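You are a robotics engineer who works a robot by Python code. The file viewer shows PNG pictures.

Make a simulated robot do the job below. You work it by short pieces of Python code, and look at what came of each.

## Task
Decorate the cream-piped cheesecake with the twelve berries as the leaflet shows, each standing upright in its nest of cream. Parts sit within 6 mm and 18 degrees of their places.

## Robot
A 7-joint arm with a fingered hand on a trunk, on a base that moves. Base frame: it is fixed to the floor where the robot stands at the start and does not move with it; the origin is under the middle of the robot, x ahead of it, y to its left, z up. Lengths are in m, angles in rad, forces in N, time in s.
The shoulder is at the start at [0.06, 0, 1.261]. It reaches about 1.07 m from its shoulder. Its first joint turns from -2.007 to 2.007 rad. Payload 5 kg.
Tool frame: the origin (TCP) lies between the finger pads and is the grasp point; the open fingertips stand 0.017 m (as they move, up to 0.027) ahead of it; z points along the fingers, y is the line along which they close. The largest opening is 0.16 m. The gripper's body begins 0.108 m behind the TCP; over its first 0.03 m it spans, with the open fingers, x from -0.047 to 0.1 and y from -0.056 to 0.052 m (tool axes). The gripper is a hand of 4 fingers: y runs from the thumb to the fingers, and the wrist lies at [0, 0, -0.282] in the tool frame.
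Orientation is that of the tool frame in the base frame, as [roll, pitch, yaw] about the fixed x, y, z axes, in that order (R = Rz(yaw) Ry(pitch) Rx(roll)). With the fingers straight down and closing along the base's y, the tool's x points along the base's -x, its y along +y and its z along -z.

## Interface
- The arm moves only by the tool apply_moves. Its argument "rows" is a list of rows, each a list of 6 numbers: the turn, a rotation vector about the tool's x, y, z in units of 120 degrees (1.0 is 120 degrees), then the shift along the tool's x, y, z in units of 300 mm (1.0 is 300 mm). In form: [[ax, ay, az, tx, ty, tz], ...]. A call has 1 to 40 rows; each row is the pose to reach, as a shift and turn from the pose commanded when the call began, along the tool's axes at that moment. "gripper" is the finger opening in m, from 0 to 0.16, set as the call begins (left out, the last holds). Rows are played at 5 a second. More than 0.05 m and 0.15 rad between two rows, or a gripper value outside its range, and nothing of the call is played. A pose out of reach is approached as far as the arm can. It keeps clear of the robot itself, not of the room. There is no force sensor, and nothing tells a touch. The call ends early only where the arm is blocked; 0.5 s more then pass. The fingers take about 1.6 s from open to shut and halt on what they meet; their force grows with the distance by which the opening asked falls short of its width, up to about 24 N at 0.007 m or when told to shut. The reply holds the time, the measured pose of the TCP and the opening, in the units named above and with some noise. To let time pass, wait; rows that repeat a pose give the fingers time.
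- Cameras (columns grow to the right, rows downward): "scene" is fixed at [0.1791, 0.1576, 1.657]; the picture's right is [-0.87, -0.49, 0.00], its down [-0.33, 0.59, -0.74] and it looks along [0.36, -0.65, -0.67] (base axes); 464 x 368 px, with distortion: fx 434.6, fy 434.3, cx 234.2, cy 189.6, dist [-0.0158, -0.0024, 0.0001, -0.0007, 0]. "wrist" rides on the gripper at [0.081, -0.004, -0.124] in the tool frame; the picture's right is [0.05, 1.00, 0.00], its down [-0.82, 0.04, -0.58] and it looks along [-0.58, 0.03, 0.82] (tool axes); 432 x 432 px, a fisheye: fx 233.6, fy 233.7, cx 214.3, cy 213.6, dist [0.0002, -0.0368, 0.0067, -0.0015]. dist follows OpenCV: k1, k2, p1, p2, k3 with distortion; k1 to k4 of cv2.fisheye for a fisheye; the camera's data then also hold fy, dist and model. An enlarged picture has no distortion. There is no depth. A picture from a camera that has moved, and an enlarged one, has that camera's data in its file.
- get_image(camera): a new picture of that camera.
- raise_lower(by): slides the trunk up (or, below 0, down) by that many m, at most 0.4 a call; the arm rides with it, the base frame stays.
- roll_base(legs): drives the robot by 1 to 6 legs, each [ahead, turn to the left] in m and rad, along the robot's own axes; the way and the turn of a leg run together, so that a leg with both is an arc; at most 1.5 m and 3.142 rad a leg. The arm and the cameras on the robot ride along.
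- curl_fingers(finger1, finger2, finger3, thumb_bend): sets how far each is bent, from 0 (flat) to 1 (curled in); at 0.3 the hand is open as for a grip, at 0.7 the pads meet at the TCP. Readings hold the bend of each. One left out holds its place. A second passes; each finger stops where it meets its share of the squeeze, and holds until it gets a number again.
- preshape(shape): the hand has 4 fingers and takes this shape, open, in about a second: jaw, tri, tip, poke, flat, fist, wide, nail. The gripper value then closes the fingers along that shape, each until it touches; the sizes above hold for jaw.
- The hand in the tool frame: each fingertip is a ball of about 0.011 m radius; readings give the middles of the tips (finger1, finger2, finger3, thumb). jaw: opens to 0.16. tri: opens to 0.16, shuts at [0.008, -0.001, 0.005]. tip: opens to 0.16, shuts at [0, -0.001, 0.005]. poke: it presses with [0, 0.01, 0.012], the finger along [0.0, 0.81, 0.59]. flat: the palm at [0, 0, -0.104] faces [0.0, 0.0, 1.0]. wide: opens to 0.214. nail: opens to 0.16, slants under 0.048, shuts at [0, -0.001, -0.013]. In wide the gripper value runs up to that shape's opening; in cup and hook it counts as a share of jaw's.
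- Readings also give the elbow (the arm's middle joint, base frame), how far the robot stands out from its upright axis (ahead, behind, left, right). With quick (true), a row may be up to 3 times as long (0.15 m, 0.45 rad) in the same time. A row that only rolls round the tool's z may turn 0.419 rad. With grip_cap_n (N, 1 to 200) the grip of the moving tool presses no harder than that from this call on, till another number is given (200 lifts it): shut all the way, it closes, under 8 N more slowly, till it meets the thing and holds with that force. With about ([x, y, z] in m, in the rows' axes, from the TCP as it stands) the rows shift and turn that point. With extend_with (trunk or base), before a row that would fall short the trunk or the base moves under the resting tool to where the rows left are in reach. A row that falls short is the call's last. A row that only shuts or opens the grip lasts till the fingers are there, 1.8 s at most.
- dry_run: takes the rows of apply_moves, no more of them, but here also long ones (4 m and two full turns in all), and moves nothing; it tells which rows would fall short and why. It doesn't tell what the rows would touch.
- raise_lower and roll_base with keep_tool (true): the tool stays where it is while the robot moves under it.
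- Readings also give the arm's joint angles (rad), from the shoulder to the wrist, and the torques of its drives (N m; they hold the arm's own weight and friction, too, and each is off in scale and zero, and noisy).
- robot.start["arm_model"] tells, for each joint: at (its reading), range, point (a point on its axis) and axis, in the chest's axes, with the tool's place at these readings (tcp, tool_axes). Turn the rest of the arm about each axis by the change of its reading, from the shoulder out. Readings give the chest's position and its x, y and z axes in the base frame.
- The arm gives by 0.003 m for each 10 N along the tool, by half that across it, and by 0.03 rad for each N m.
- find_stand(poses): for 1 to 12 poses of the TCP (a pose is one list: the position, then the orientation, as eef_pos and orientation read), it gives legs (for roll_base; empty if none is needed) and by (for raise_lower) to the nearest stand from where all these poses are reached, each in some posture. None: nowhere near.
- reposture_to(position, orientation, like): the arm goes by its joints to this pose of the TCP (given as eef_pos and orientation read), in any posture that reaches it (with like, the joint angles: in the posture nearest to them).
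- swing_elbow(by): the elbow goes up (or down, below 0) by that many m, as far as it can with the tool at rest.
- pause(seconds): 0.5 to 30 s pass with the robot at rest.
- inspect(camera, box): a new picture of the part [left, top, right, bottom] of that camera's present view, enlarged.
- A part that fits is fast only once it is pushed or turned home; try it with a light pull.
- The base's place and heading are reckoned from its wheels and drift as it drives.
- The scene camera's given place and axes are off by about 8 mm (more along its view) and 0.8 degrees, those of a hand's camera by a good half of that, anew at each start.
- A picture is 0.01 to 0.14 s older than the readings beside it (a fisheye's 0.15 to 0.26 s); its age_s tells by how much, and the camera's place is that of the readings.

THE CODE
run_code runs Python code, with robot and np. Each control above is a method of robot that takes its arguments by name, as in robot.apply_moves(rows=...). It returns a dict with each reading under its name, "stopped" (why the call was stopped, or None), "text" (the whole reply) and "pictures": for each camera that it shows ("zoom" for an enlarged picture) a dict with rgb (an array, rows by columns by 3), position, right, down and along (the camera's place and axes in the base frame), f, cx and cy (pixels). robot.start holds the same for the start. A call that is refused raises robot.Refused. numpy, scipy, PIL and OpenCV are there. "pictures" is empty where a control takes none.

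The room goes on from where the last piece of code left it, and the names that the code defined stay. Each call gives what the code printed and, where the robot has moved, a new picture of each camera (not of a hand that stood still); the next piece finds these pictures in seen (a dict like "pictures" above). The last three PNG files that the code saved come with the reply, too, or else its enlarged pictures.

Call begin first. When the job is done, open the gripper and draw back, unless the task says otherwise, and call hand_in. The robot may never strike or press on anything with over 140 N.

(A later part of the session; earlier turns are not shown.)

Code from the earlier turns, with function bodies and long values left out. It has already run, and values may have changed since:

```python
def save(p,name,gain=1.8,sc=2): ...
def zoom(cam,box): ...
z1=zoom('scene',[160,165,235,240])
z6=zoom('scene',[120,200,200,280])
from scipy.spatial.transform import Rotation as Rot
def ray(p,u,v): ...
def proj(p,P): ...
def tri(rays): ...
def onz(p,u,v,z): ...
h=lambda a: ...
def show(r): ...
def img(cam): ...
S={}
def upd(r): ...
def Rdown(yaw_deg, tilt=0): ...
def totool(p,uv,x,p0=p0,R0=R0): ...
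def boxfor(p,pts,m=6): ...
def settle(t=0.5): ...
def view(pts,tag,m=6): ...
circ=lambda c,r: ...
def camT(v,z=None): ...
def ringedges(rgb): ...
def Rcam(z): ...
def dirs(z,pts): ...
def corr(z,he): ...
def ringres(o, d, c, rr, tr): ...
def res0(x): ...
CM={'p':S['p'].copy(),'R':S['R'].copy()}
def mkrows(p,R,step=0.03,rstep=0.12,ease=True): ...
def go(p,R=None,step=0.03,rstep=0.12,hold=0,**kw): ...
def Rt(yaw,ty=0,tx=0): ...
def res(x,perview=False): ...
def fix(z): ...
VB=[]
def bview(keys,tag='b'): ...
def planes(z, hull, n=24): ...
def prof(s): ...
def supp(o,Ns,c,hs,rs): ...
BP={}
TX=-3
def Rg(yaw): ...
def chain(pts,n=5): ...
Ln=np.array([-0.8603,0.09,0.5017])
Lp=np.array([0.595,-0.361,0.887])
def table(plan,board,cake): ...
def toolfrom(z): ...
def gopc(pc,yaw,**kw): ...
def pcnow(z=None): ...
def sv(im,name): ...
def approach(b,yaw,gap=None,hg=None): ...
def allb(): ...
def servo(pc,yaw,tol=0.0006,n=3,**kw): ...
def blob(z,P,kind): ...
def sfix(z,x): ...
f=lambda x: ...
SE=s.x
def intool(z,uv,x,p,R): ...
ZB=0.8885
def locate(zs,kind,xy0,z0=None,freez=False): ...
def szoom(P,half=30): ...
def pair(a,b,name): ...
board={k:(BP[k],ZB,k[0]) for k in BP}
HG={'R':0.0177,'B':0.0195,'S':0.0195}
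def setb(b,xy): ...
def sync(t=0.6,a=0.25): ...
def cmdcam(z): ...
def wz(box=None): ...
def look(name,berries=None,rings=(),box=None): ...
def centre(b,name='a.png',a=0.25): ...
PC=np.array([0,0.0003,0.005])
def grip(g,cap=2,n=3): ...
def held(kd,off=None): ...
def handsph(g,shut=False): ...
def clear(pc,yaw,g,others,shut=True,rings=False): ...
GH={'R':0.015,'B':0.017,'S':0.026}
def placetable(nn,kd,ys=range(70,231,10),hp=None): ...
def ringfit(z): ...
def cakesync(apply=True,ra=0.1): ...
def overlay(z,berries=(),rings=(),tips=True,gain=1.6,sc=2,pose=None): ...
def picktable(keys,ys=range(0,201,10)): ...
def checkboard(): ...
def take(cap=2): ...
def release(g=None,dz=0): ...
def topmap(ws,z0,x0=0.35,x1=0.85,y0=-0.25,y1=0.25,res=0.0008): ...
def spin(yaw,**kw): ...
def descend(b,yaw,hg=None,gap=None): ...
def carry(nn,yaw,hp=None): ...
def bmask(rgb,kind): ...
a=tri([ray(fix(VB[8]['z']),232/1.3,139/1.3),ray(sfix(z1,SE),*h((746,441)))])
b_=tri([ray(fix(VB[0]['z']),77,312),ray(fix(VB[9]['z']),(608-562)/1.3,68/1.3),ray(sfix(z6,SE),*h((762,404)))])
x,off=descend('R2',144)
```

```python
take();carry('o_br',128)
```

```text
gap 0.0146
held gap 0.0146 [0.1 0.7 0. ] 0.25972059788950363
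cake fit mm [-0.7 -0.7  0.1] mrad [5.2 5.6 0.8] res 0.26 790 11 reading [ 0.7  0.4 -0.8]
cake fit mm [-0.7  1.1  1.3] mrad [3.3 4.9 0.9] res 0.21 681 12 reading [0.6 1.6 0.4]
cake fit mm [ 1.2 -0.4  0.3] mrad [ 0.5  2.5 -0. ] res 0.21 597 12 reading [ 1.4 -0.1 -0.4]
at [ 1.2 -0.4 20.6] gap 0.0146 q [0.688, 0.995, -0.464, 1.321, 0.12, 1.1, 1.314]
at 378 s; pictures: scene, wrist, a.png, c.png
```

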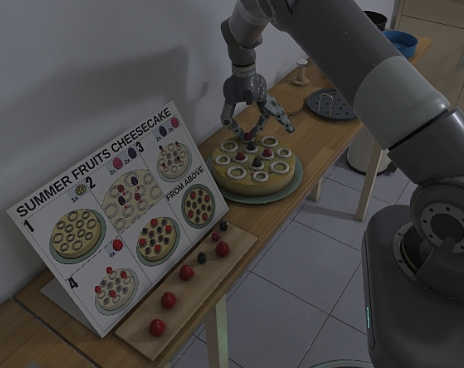

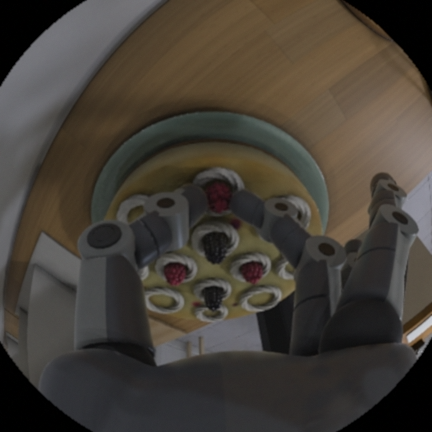

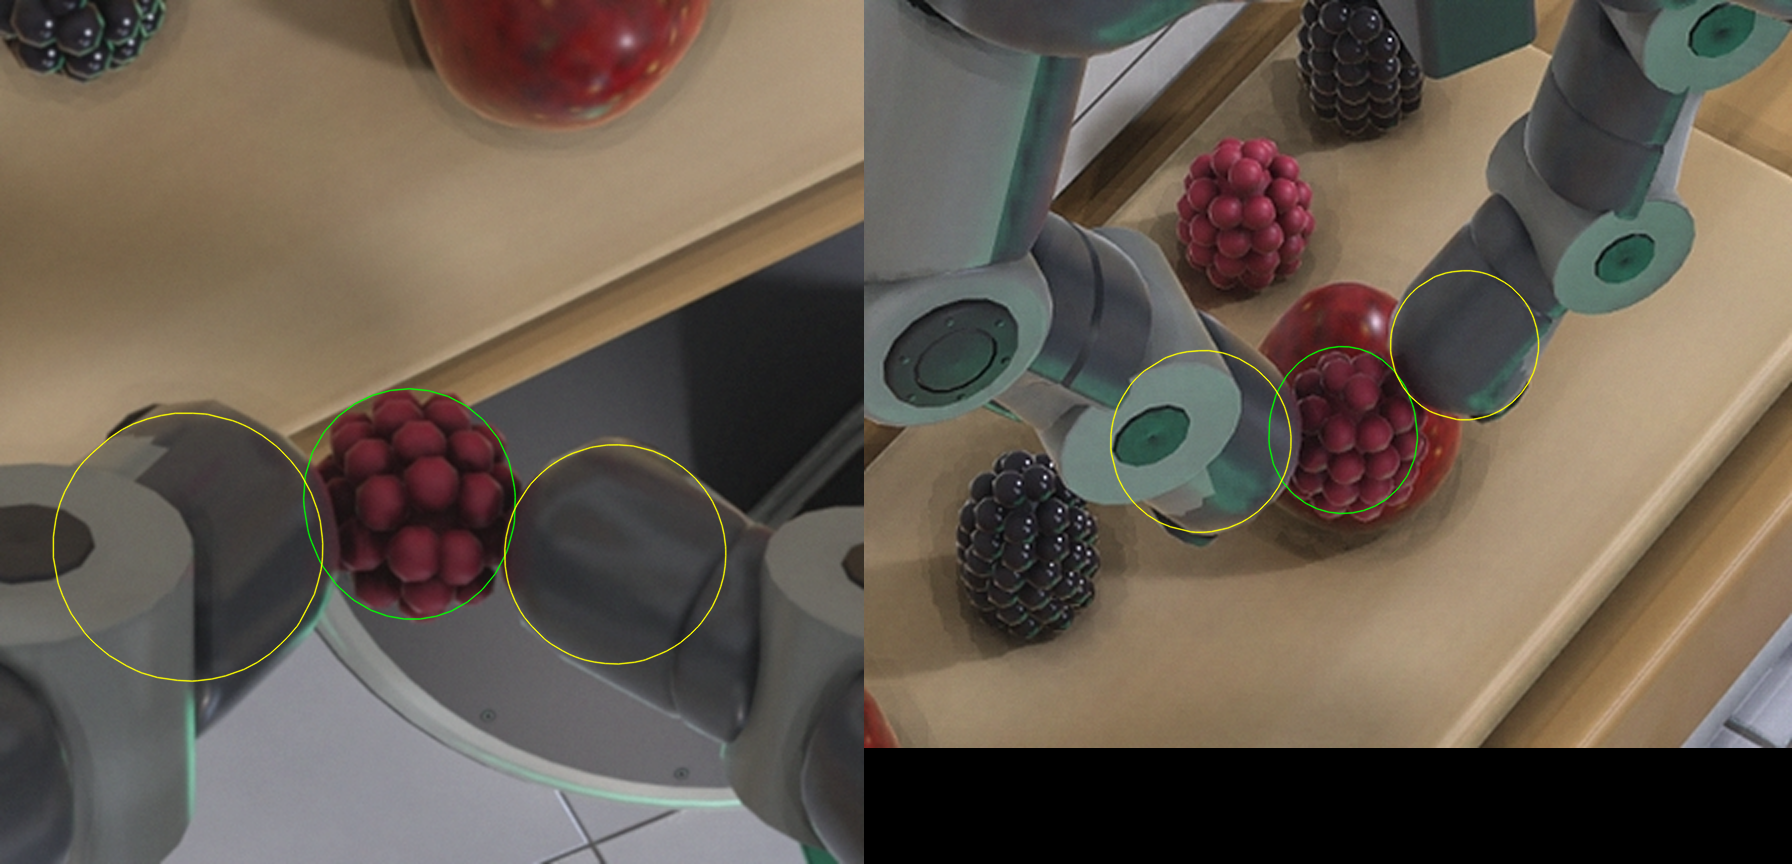

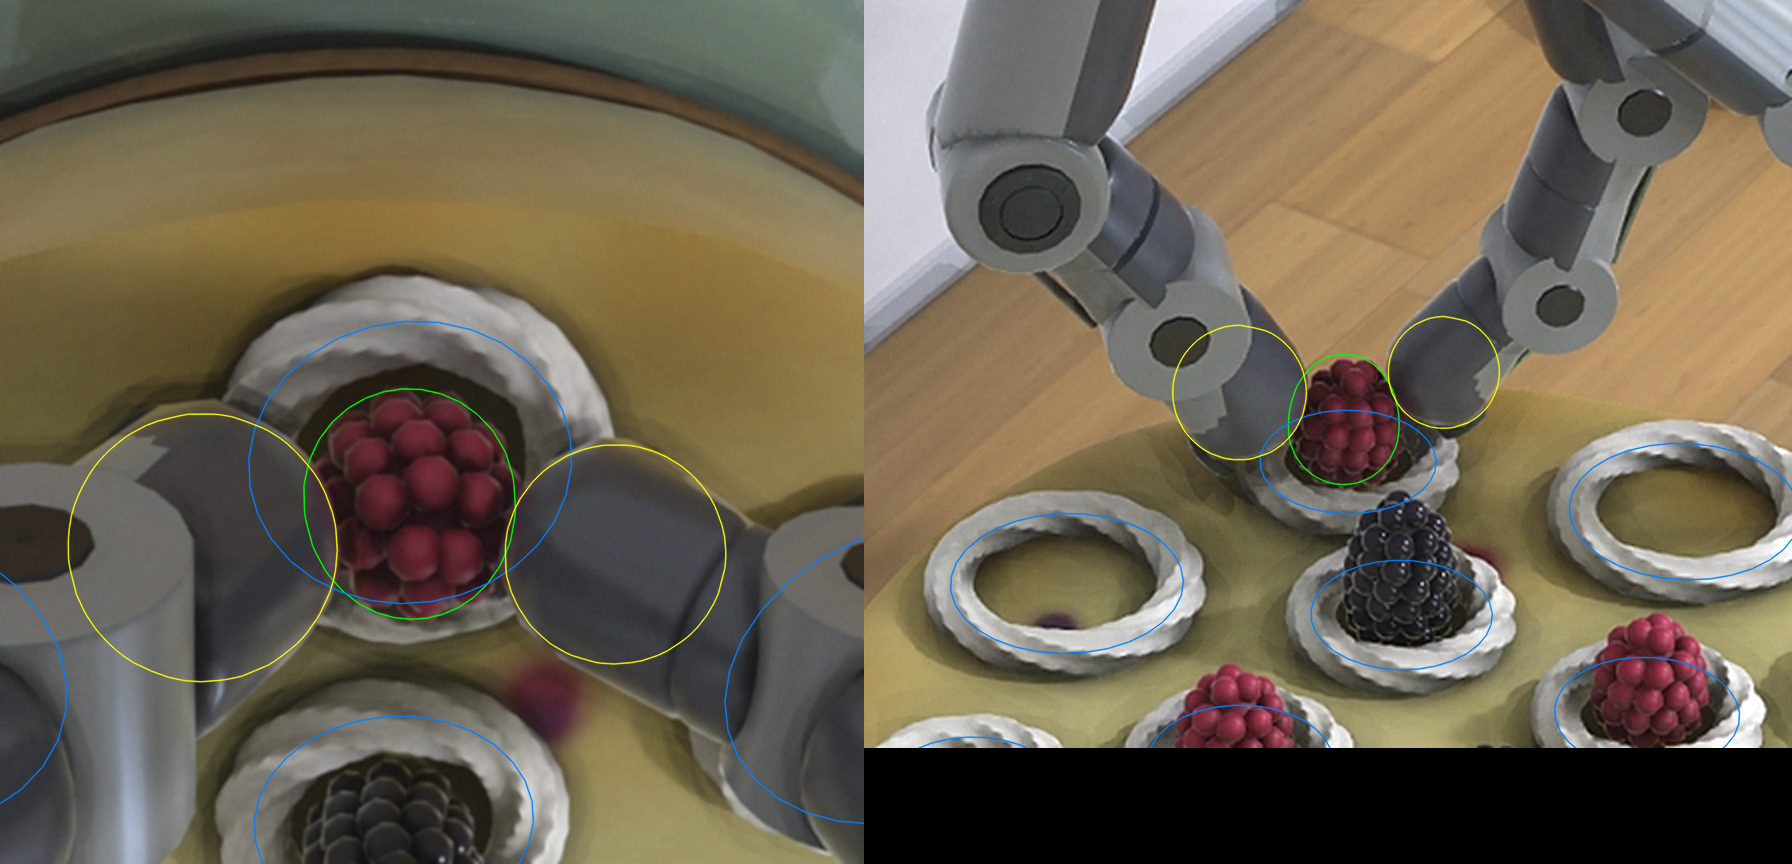

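```python
gopc(pcnow()-0.0007*CM['R'][:,0]-[0,0,0.0004],128);settle(0.5)
release(0.023)
import shutil;shutil.copy('a.png','c.png')
x,off=descend('B2',406)
```

```text
cake fit mm [-0.6  0.5 -1.6] mrad [5.2 4.6 0.5] res 0.24 812 11 reading [-0.4  1.9 -2.5]
placed o_br [0.4 0.3] 0.20751981079142903
spun [1.154, 0.298, 0.347, 2.234, -0.346, 0.789, -2.939]
hover [0.6 0.1 0.4] [2.  1.2 0.3] located [ 0.5516 -0.3337  0.0005] 0.32577281247521855 was [ 0.5517 -0.3338] q [0.651, 0.567, 0.328, 2.149, -0.445, 0.588, -2.281]
mid [ 1.  -1.8 -1.2] [ 2.1  1.6 -0.1] [ 0.5508 -0.3331  0.0004] 0.4398191079556049
down [ 1.4 -1.1 -0.5] [1.1 1.8 0.3] h 19.9 berry in tool (mm) [-0.   0.2  0. ] 0.4298787551769669 gap 0.0318 [[0.0001, 0.0269, 0.0069], [0.0003, -0.0292, 0.0031]]
at 410 s; pictures: scene, wrist, c.png, b.png, a.png
```

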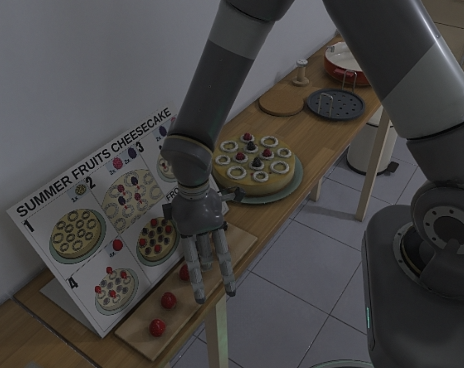

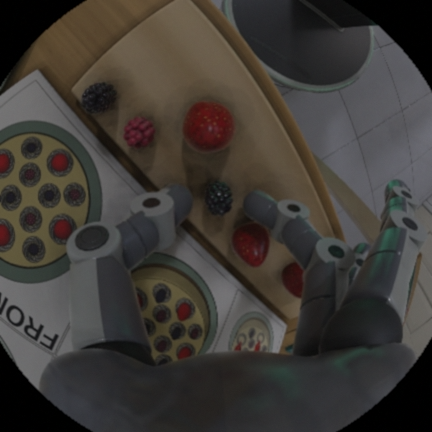

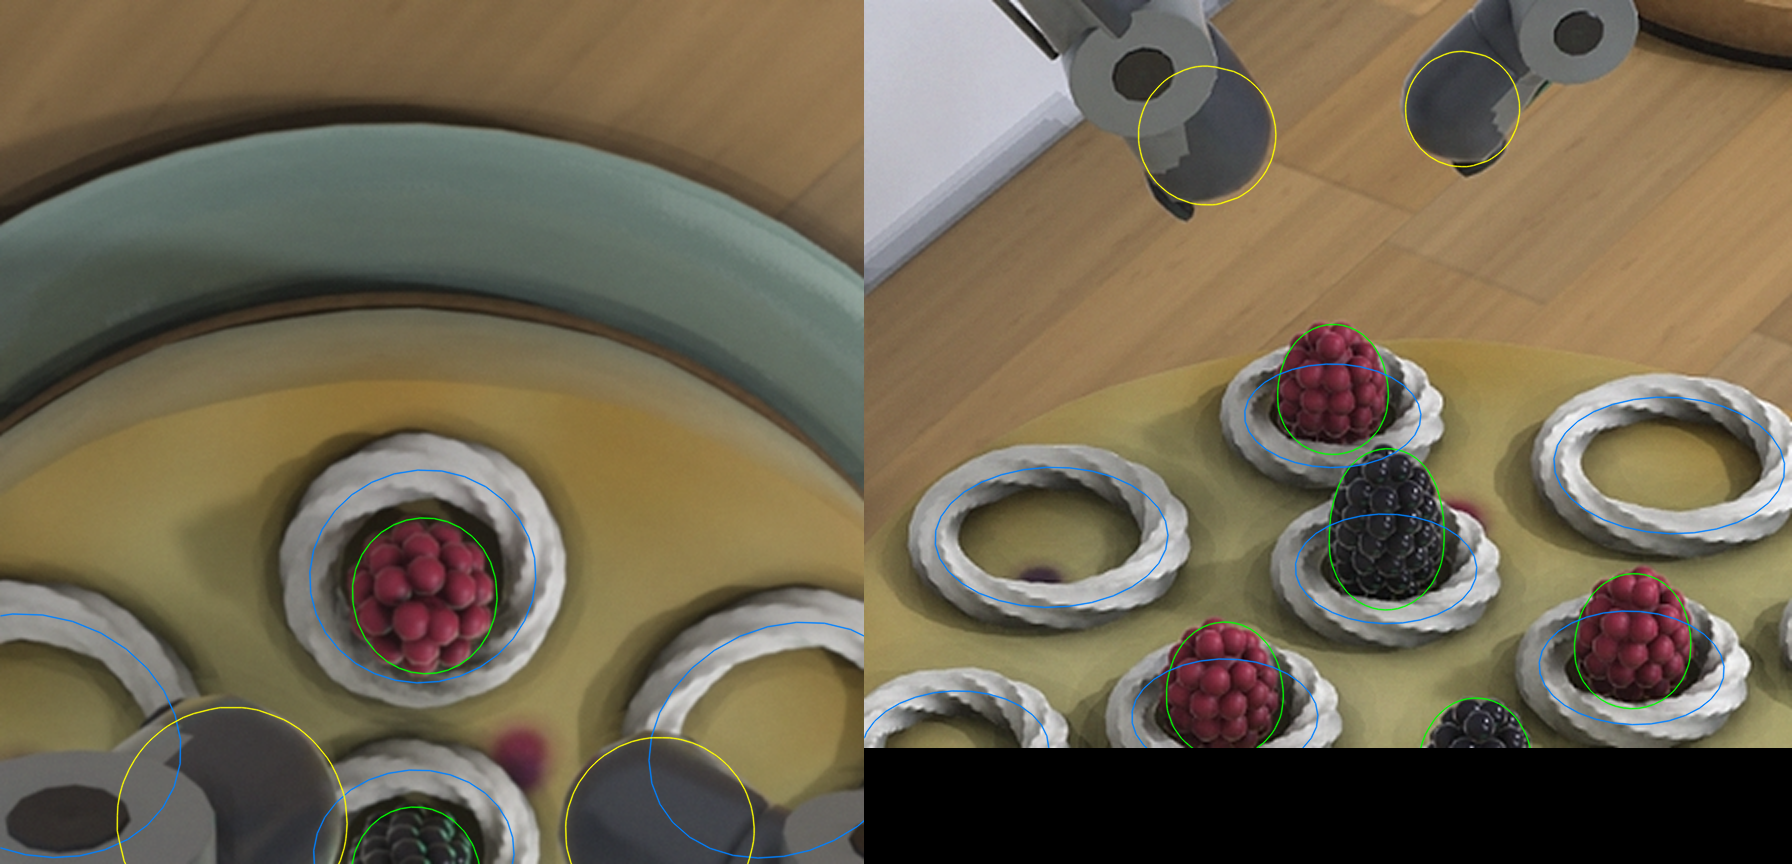

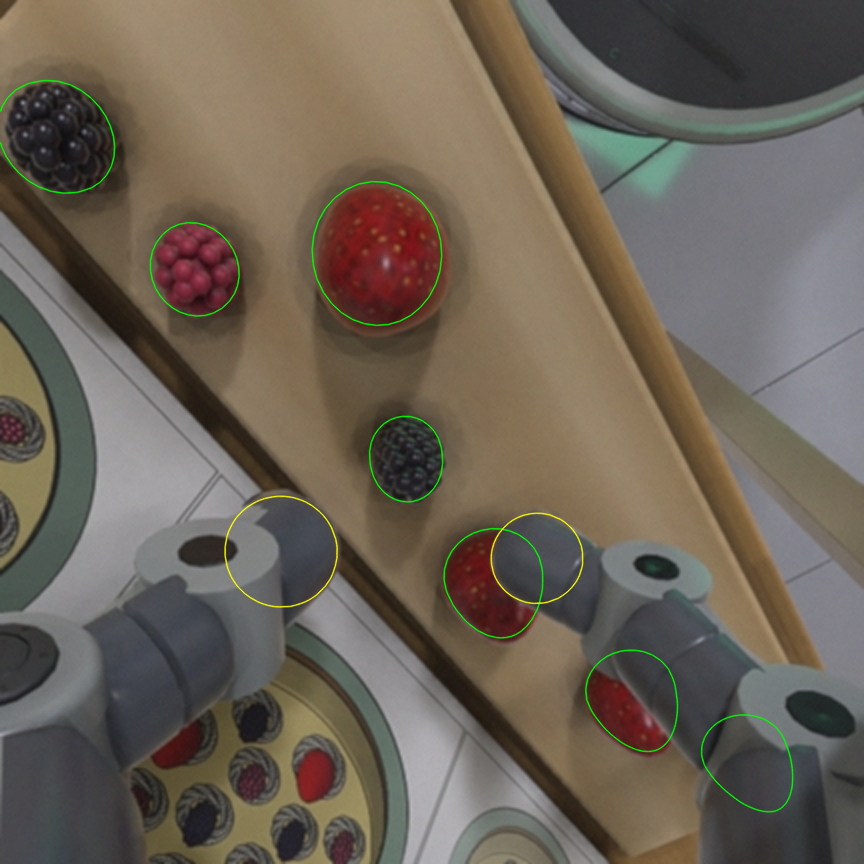

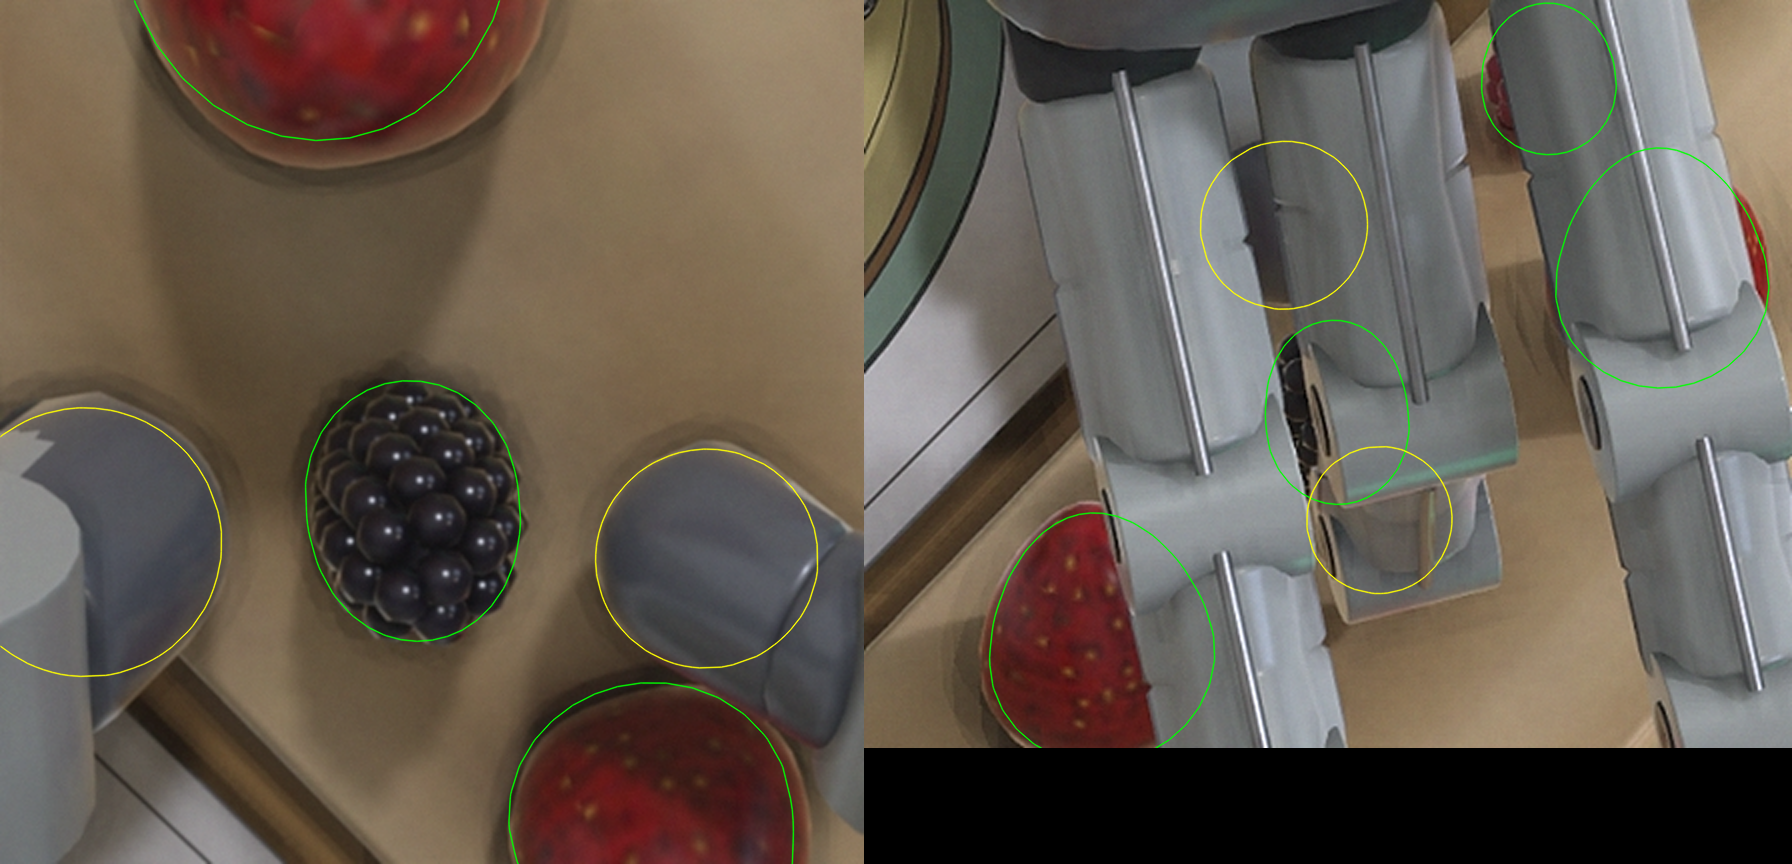

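```python
take();carry('o_bl',70)
```

```text
gap 0.0146
held gap 0.0145 None None
spun [0.089, 0.394, -0.824, 2.234, 0.202, 0.852, 2.4]
cake fit mm [ 0.1 -0.9  1. ] mrad [ 5.2 -0.5 -2.2] res 0.21 1259 10 reading [0.6 1.1 0. ]
cake fit mm [-0.3 -0.4  0.8] mrad [ 8.7 -4.6 -2.8] res 0.21 1126 9 reading [0.8 1.7 0. ]
cake fit mm [ 0.2 -0.7 -0.3] mrad [ 9.1 -5.3 -3. ] res 0.21 1090 9 reading [ 0.6  1.1 -1.2]
at [ 0.2 -0.7 20.5] gap 0.0145 q [0.417, 0.951, -0.609, 1.511, 0.318, 1.093, 2.32]
at 441 s; pictures: scene, wrist, a.png, c.png
```

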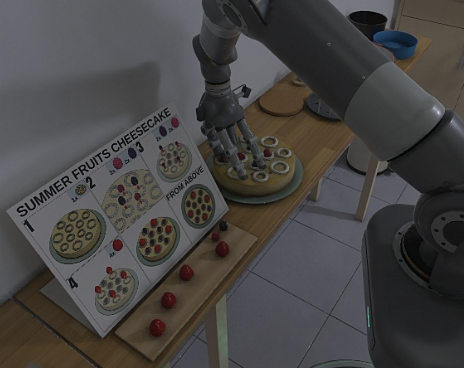

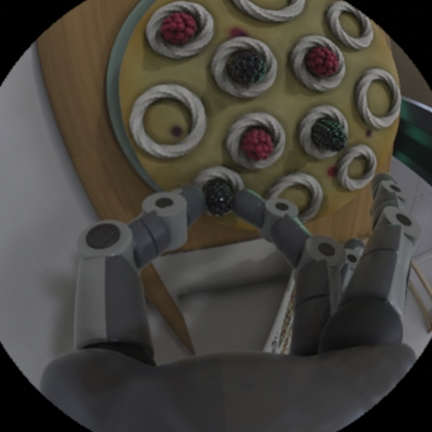

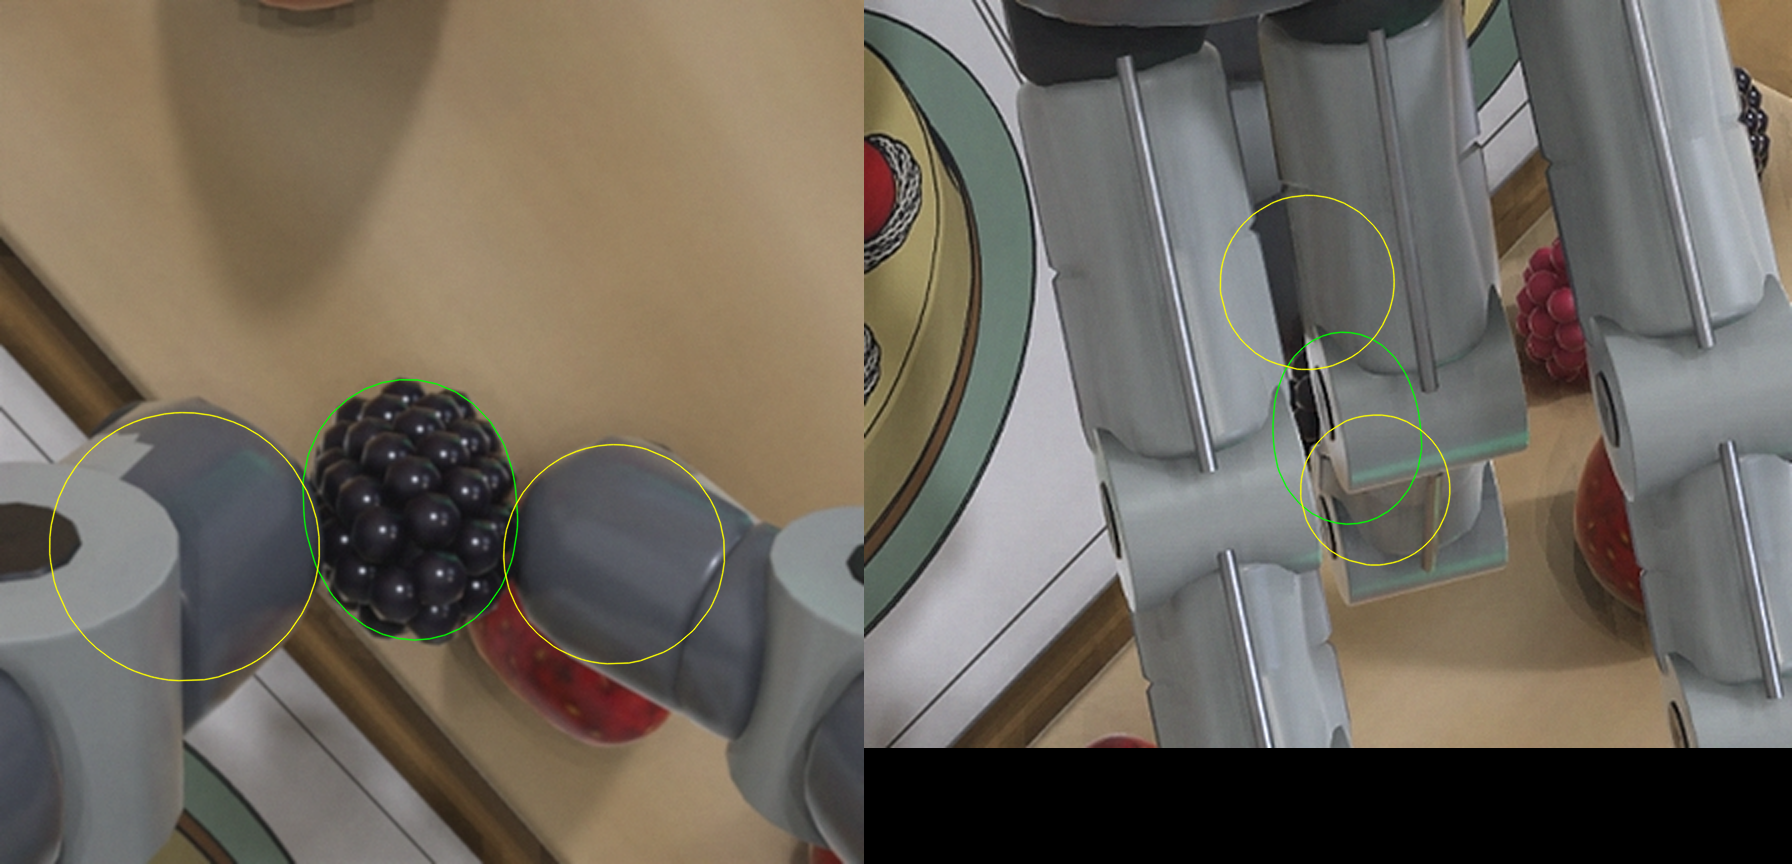

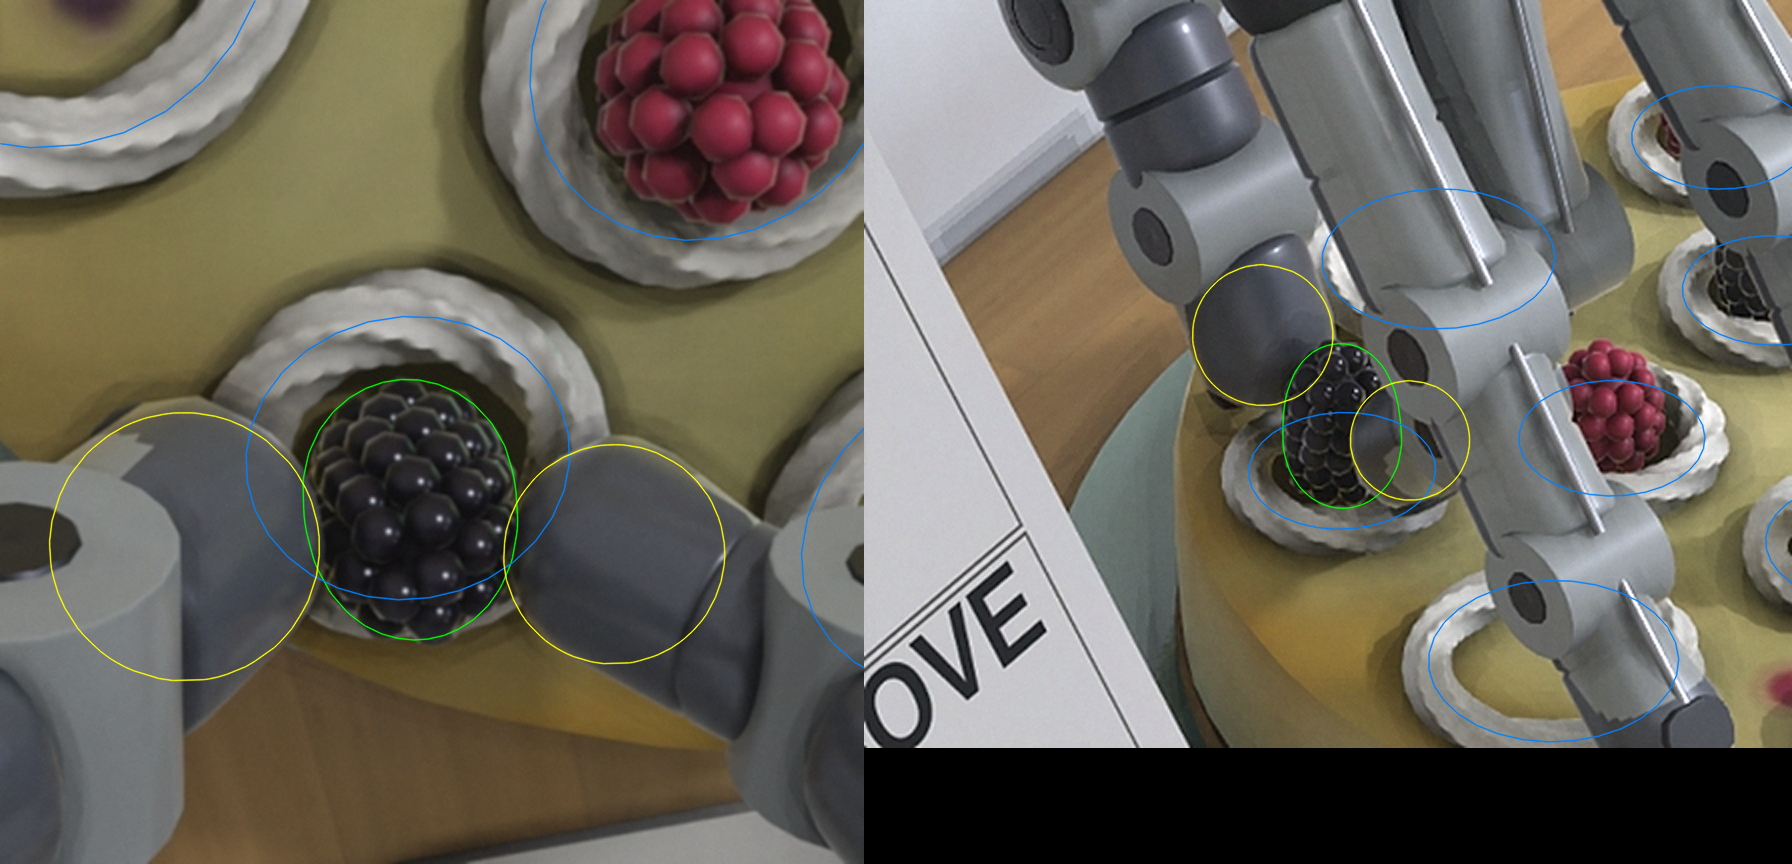

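```python
release(0.024)
_hs=handsph
def handsph(g,shut=False):
    e=g-0.02;yf=g/2+.0105;yt=-g/2-.0122;s=list(_hs(g,shut))
    for y,z,r,w in [(yt-.0115,-.0173,.0132,.013),(-.058-.4*e,-.0517,.015,.0145),(yf+.020,-.011,.0106,.0105),(.055+.4*e,-.050,.012,.0115)]:
        for a in np.linspace(0,2*np.pi,16,endpoint=False):
            for x in (-w,w): s.append(np.array([x,y+r*np.cos(a),z+r*np.sin(a),0]))
    return np.array(s)
S['lean']=0
def Rg(yaw): return Rt(yaw,0,TX)@Rot.from_euler('y',S['lean'],degrees=True).as_matrix()
def pclear(b,y,gap,hg=None,bd=None):
    bd=bd or board;o={k:v for k,v in bd.items() if k!=b};kd=b[0];pc=np.r_[bd[b][0],ZB+(hg or HG[kd])]
    return min(clear(pc,y,gap,o,False),clear(pc,y,GH[kd],o,True))
for b,bd in [('R4',board),('B1',board),('B1',{k:v for k,v in board.items() if k!='R4'}),('R4',{k:v for k,v in board.items() if k!='B1'})]:
    for lean in (-20,-10,0,10,20):
        S['lean']=lean
        print(b,len(bd),lean,' '.join('%d:%d%s'%(y,1000*c,k[:2]) for y in [10,20,30,40,50,60,90,100,110,120,130,140,150,160] for c,k in [pclear(b,y,0.031,bd=bd)]))
S['lean']=0
```

```text
cake fit mm [-0.6  0.9  0.5] mrad [ 9.2 -1.4 -1.9] res 0.21 1291 10 reading [-0.1  3.1 -1.3]
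placed o_bl [-0.3 -1.6] 1.1303771910183753
R4 6 -20 10:-12B1 20:-10B1 30:-7S1 40:-11S1 50:-11S1 60:-10S1 90:-10le 100:-11le 110:-10le 120:-15le 130:-21le 140:-24le 150:-14le 160:-7le
R4 6 -10 10:-12B1 20:-9B1 30:-5S1 40:-10S1 50:-11S1 60:-10S1 90:-8le 100:-8le 110:-6le 120:-2le 130:-6le 140:-13le 150:-19le 160:-21le
R4 6 0 10:-12B1 20:-8B1 30:-4S1 40:-9S1 50:-11S1 60:-11S1 90:-7le 100:-5le 110:-2le 120:0le 130:4le 140:3B1 150:-1B1 160:-6B1
R4 6 10 10:-12B1 20:-11S2 30:-3B1 40:-8S1 50:-11S1 60:-11S1 90:-6le 100:-3le 110:0le 120:3le 130:7le 140:2B1 150:-1B1 160:-5B1
R4 6 20 10:-12B1 20:-11S2 30:-3B1 40:-7S1 50:-11S1 60:-11S1 90:-7le 100:-2le 110:1le 120:4le 130:6le 140:2B1 150:-1B1 160:-5B1
B1 6 -20 10:-6R4 20:-3R4 30:0R4 40:3R4 50:1le 60:0le 90:-13le 100:-14le 110:-13le 120:-10le 130:-17le 140:-17le 150:-12le 160:-11ca
B1 6 -10 10:-6R4 20:-3R4 30:0R4 40:4R4 50:0le 60:-2le 90:-11le 100:-10le 110:-8le 120:-4le 130:-8le 140:-16le 150:-21le 160:-23le
B1 6 0 10:-5R4 20:-3R4 30:0R4 40:0le 50:0le 60:-5le 90:-9le 100:-7le 110:-4le 120:0le 130:2le 140:2R4 150:-1R4 160:-10ca
B1 6 10 10:-5R4 20:-3R4 30:0R4 40:0le 50:-5le 60:-8le 90:-9le 100:-5le 110:0le 120:1le 130:4le 140:2R4 150:-2R4 160:-7ca
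B1 6 20 10:-6R4 20:-3le 30:-3le 40:-7le 50:-11le 60:-13le 90:-9le 100:-4le 110:0le 120:2le 130:4le 140:2R4 150:-2R4 160:-6R4
B1 5 -20 10:6S1 20:6S1 30:6le 40:3le 50:1le 60:0le 90:-13le 100:-14le 110:-13le 120:-10le 130:-17le 140:-17le 150:-12le 160:-11ca
B1 5 -10 10:8S1 20:7S1 30:7le 40:4le 50:0le 60:-2le 90:-11le 100:-10le 110:-8le 120:-4le 130:-8le 140:-16le 150:-21le 160:-23le
B1 5 0 10:10S1 20:8S1 30:6le 40:0le 50:0le 60:-5le 90:-9le 100:-7le 110:-4le 120:0le 130:2le 140:7le 150:4ca 160:-10ca
B1 5 10 10:12S1 20:9le 30:1le 40:0le 50:-5le 60:-8le 90:-9le 100:-5le 110:0le 120:1le 130:4le 140:7le 150:7ca 160:-7ca
B1 5 20 10:-1le 20:-3le 30:-3le 40:-7le 50:-11le 60:-13le 90:-9le 100:-4le 110:0le 120:2le 130:4le 140:7le 150:10le 160:-2ca
R4 5 -20 10:-2S2 20:-1S1 30:-7S1 40:-11S1 50:-11S1 60:-10S1 90:-10le 100:-11le 110:-10le 120:-15le 130:-21le 140:-24le 150:-14le 160:-7le
R4 5 -10 10:-5S2 20:-2S2 30:-5S1 40:-10S1 50:-11S1 60:-10S1 90:-8le 100:-8le 110:-6le 120:-2le 130:-6le 140:-13le 150:-19le 160:-21le
R4 5 0 10:-8S2 20:-7S2 30:-4S1 40:-9S1 50:-11S1 60:-11S1 90:-7le 100:-5le 110:-2le 120:0le 130:4le 140:9le 150:7le 160:6le
R4 5 10 10:-10S2 20:-11S2 30:-3S1 40:-8S1 50:-11S1 60:-11S1 90:-6le 100:-3le 110:0le 120:3le 130:7le 140:10le 150:13le 160:15S1
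R4 5 20 10:-11S2 20:-11S2 30:-3S1 40:-7S1 50:-11S1 60:-11S1 90:-7le 100:-2le 110:1le 120:4le 130:6le 140:9le 150:12le 160:13S1
at 447 s; pictures: scene, wrist, a.png
```

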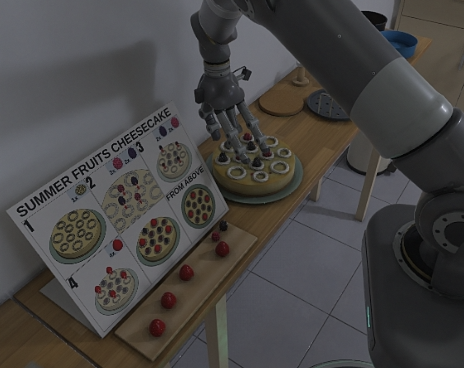

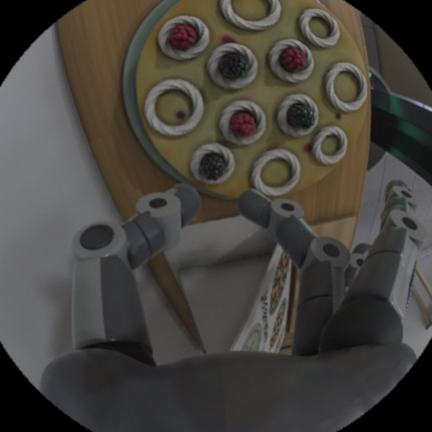

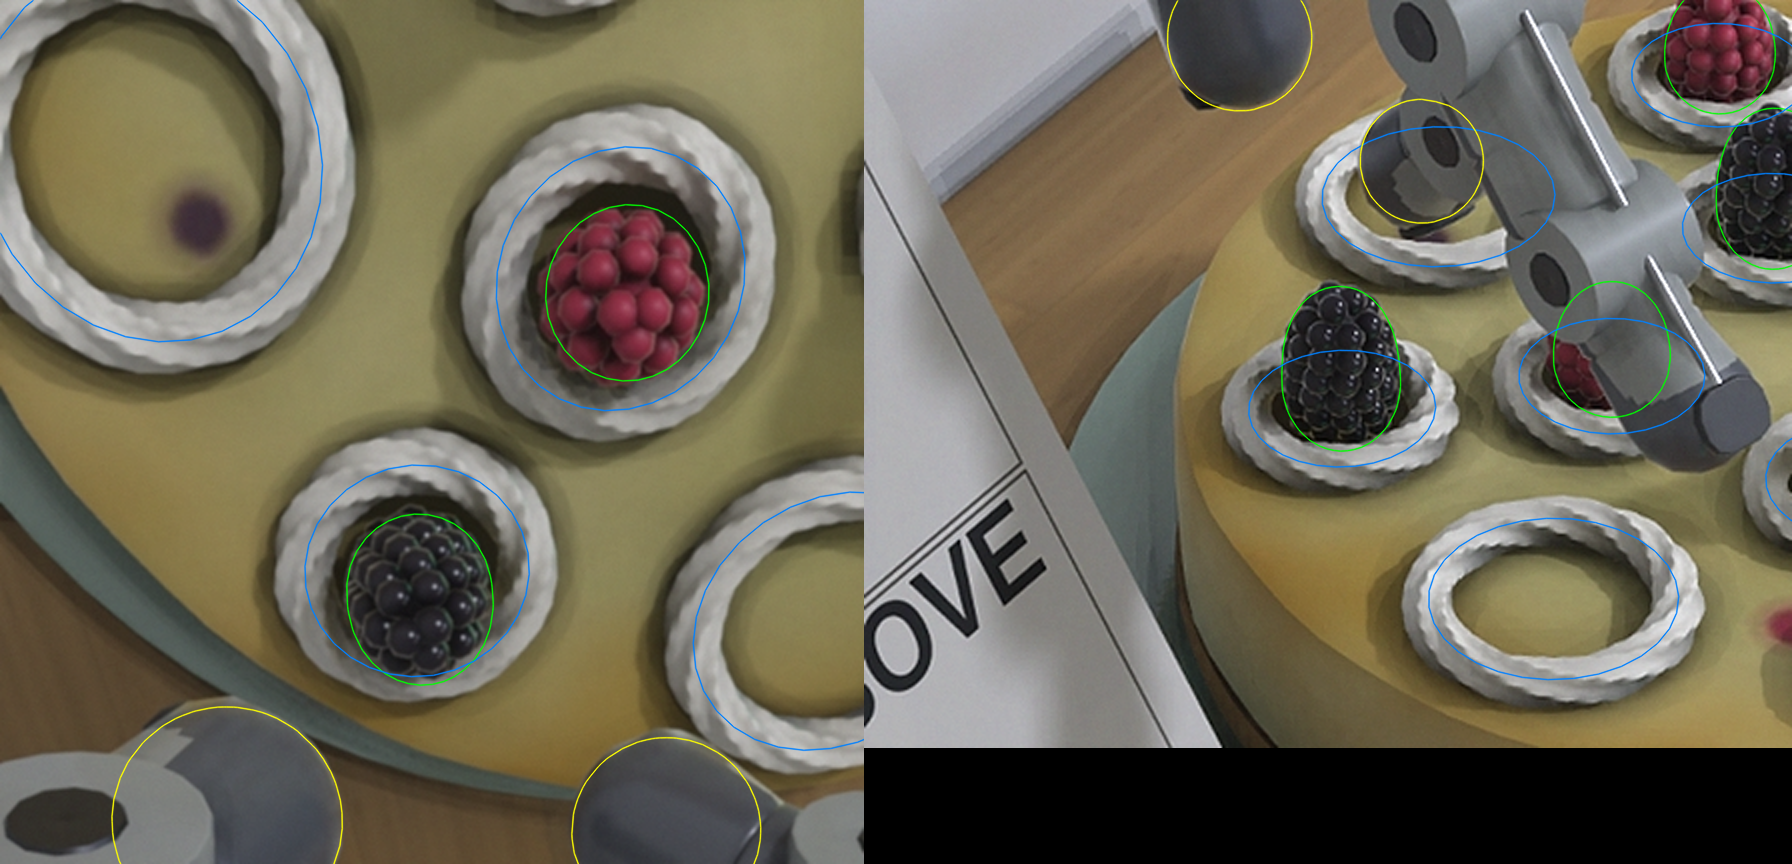

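```python
def leafd(pc,yaw,g):
    s=handsph(g);P=pc+(s[:,:3]-PC)@Rg(yaw).T;return ((P-Lp)@Ln-s[:,3]).min()
for lean in (0,5,10):
    S['lean']=lean
    print(lean,[(y,round(1000*leafd(np.r_[BP['R4'],ZB+HG['R']],y,0.031),1),round(1000*pclear('R4',y,0.031)[0],1)) for y in (128,130,132,134,136)])
S['lean']=8;placetable('o_fl','R',range(100,161,10));S['lean']=0
gopc(np.r_[0.60,-0.60,1.02],70);gopc(np.r_[0.53,-0.55,1.02],110);S['yaw']=110
S['lean']=8
x,off=descend('R4',131,hg=0.018,gap=0.031)
```

```text
0 [(128, np.float64(3.1), np.float64(3.1)), (130, np.float64(4.4), np.float64(4.4)), (132, np.float64(5.8), np.float64(5.8)), (134, np.float64(6.8), np.float64(5.8)), (136, np.float64(7.7), np.float64(4.9))]
5 [(128, np.float64(5.5), np.float64(5.5)), (130, np.float64(6.3), np.float64(6.3)), (132, np.float64(7.2), np.float64(6.6)), (134, np.float64(8.1), np.float64(5.7)), (136, np.float64(9.0), np.float64(4.8))]
10 [(128, np.float64(6.5), np.float64(6.5)), (130, np.float64(7.1), np.float64(7.1)), (132, np.float64(7.6), np.float64(6.4)), (134, np.float64(8.2), np.float64(5.6)), (136, np.float64(8.8), np.float64(4.7))]
o_fl own ring -0.6 100:19/7.3 110:22/7.4 120:26/8.4 130:29/9.7 140:26/10.6 150:23/10.6 160:20/10.2
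hover [ 0.2  0.8 -3. ] [-3.1  0.6 -4.9] located [ 0.5564 -0.4032  0.0003] 0.1260329280016902 was [ 0.5579 -0.4034] q [0.009, 0.576, -0.445, 2.201, 0.164, 0.424, 2.026]
mid [-0.1  0.2 -0.3] [-3.  -0.1 -4.7] [ 0.5562 -0.4037  0.0003] 0.1306884715238435
down [ 0.4 -0.7 -0.3] [ 4.8  0.9 -3.7] h 17.9 berry in tool (mm) [-0.2 -0.5 -0.1] 0.1407963618938141 gap 0.0322 [[0.0002, 0.0256, 0.0061], [-0.0002, -0.0285, 0.0033]]
down [-0.9  0.5  0.1] [ 4.8  1.8 -3.3] h 18.0 berry in tool (mm) [ 0.7 -0.1  0.1] 0.1250108973768013 gap 0.0322 [[0.0002, 0.0256, 0.0061], [-0.0002, -0.0285, 0.0033]]
at 460 s; pictures: scene, wrist, b.png, a.png
```

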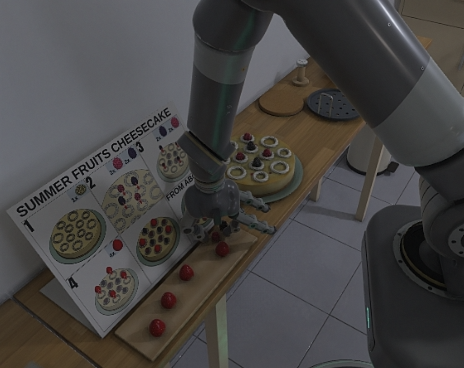

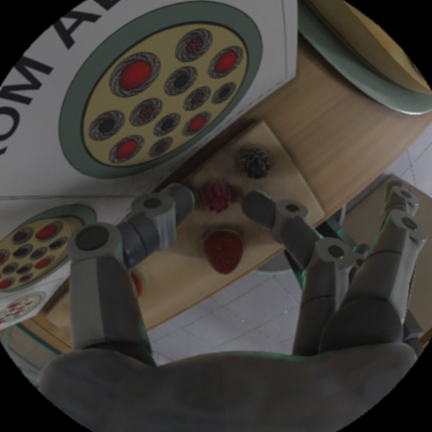

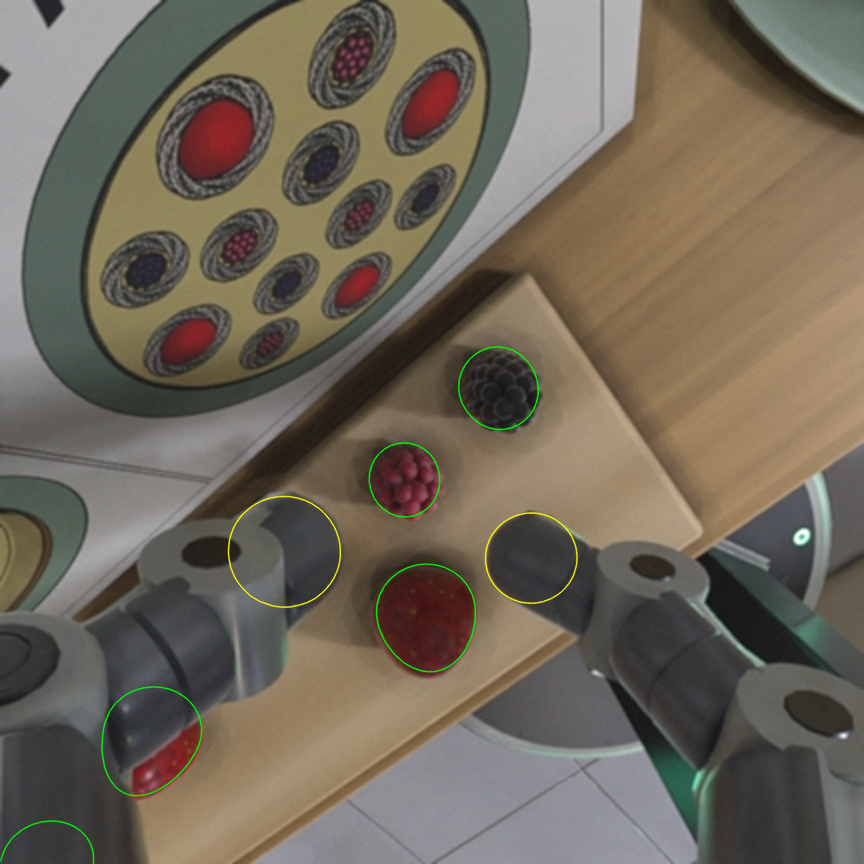

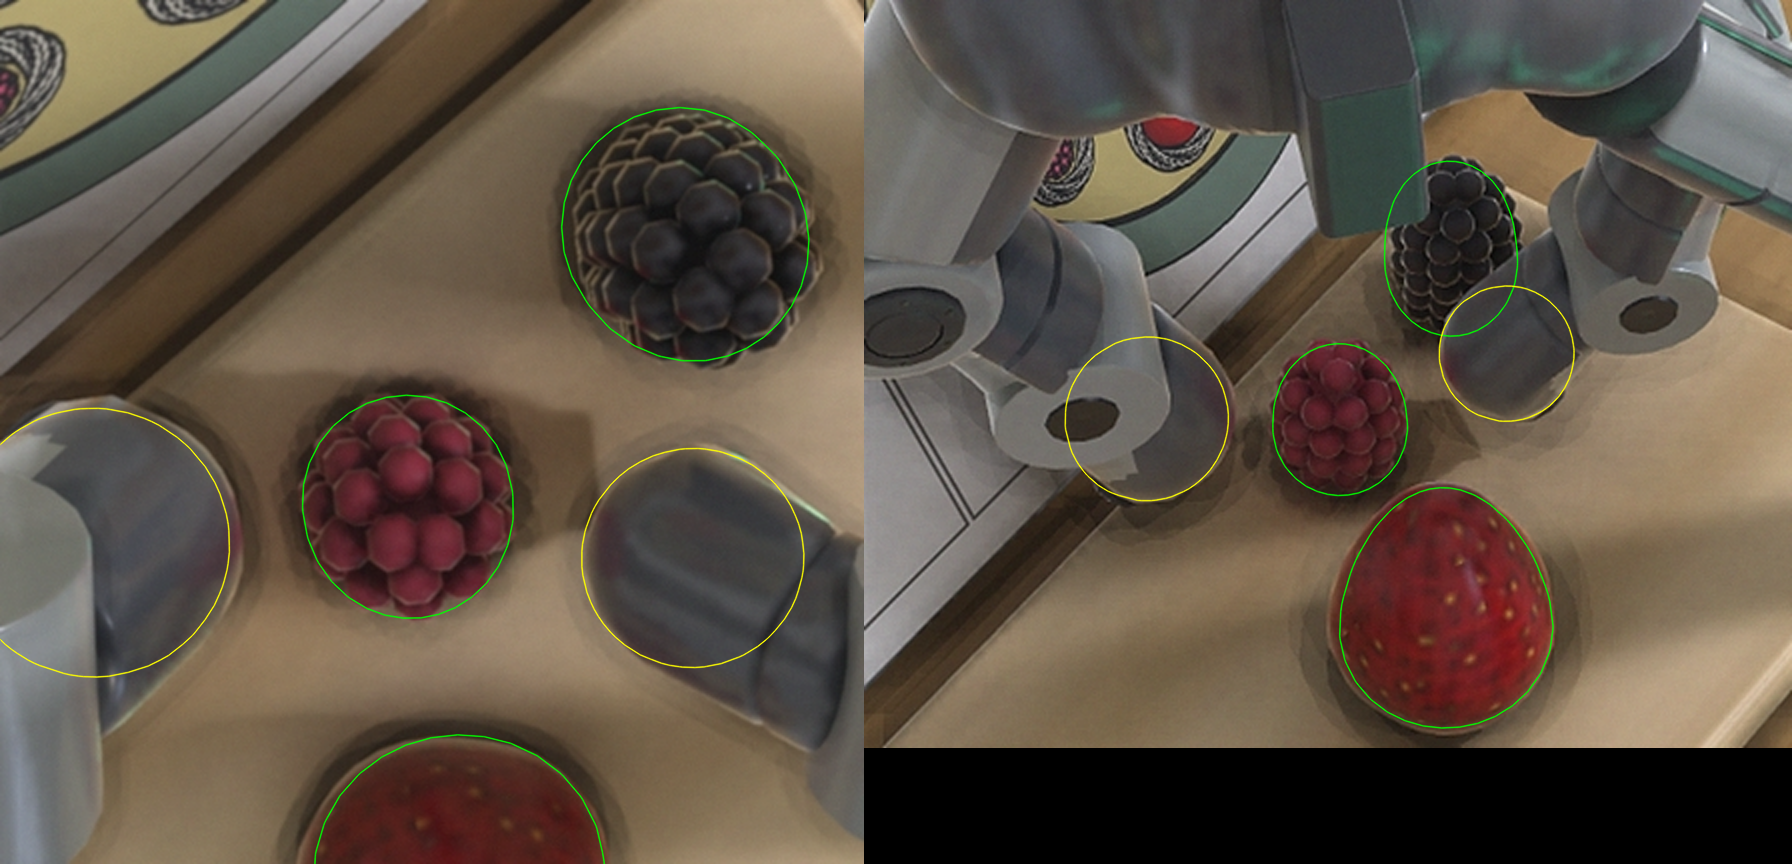

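```python
gopc(pcnow()+0.0005*CM['R'][:,0]*[1,1,0],131);x,off=centre('R4','b.png',a=0.1)
assert np.linalg.norm(off)<0.0009
take();carry('o_fl',131,0.0208)
```

```text
down [-1.1  0.8  0.1] [ 4.8  1.8 -3.3] h 18.0 berry in tool (mm) [ 0.7 -0.1  0.1] 0.1499418352096619 gap 0.0322 [[0.0002, 0.0256, 0.0061], [-0.0002, -0.0285, 0.0033]]
gap 0.0159
held gap 0.0158 [-4.1  0.7 -0.5] 1.3224441481929934
cake fit mm [-0.4 -1.   1.3] mrad [ 0.9 -0.2 -2.9] res 0.21 1394 11 reading [-0.4 -0.4  0.8]
cake fit mm [0.8 0.9 0. ] mrad [ 0.7  0.1 -2.5] res 0.17 1271 10 reading [ 1.5  2.2 -0.9]
cake fit mm [-0.2 -0.2  0.5] mrad [ 2.2  0.1 -2.8] res 0.17 1229 10 reading [-1.   1.9  0.3]
at [-0.2 -0.2 21.3] gap 0.0001 q [0.522, 0.618, -0.389, 2.072, 0.206, 0.457, 1.536]
at 478 s; pictures: scene, wrist, b.png, a.png, c.png
```

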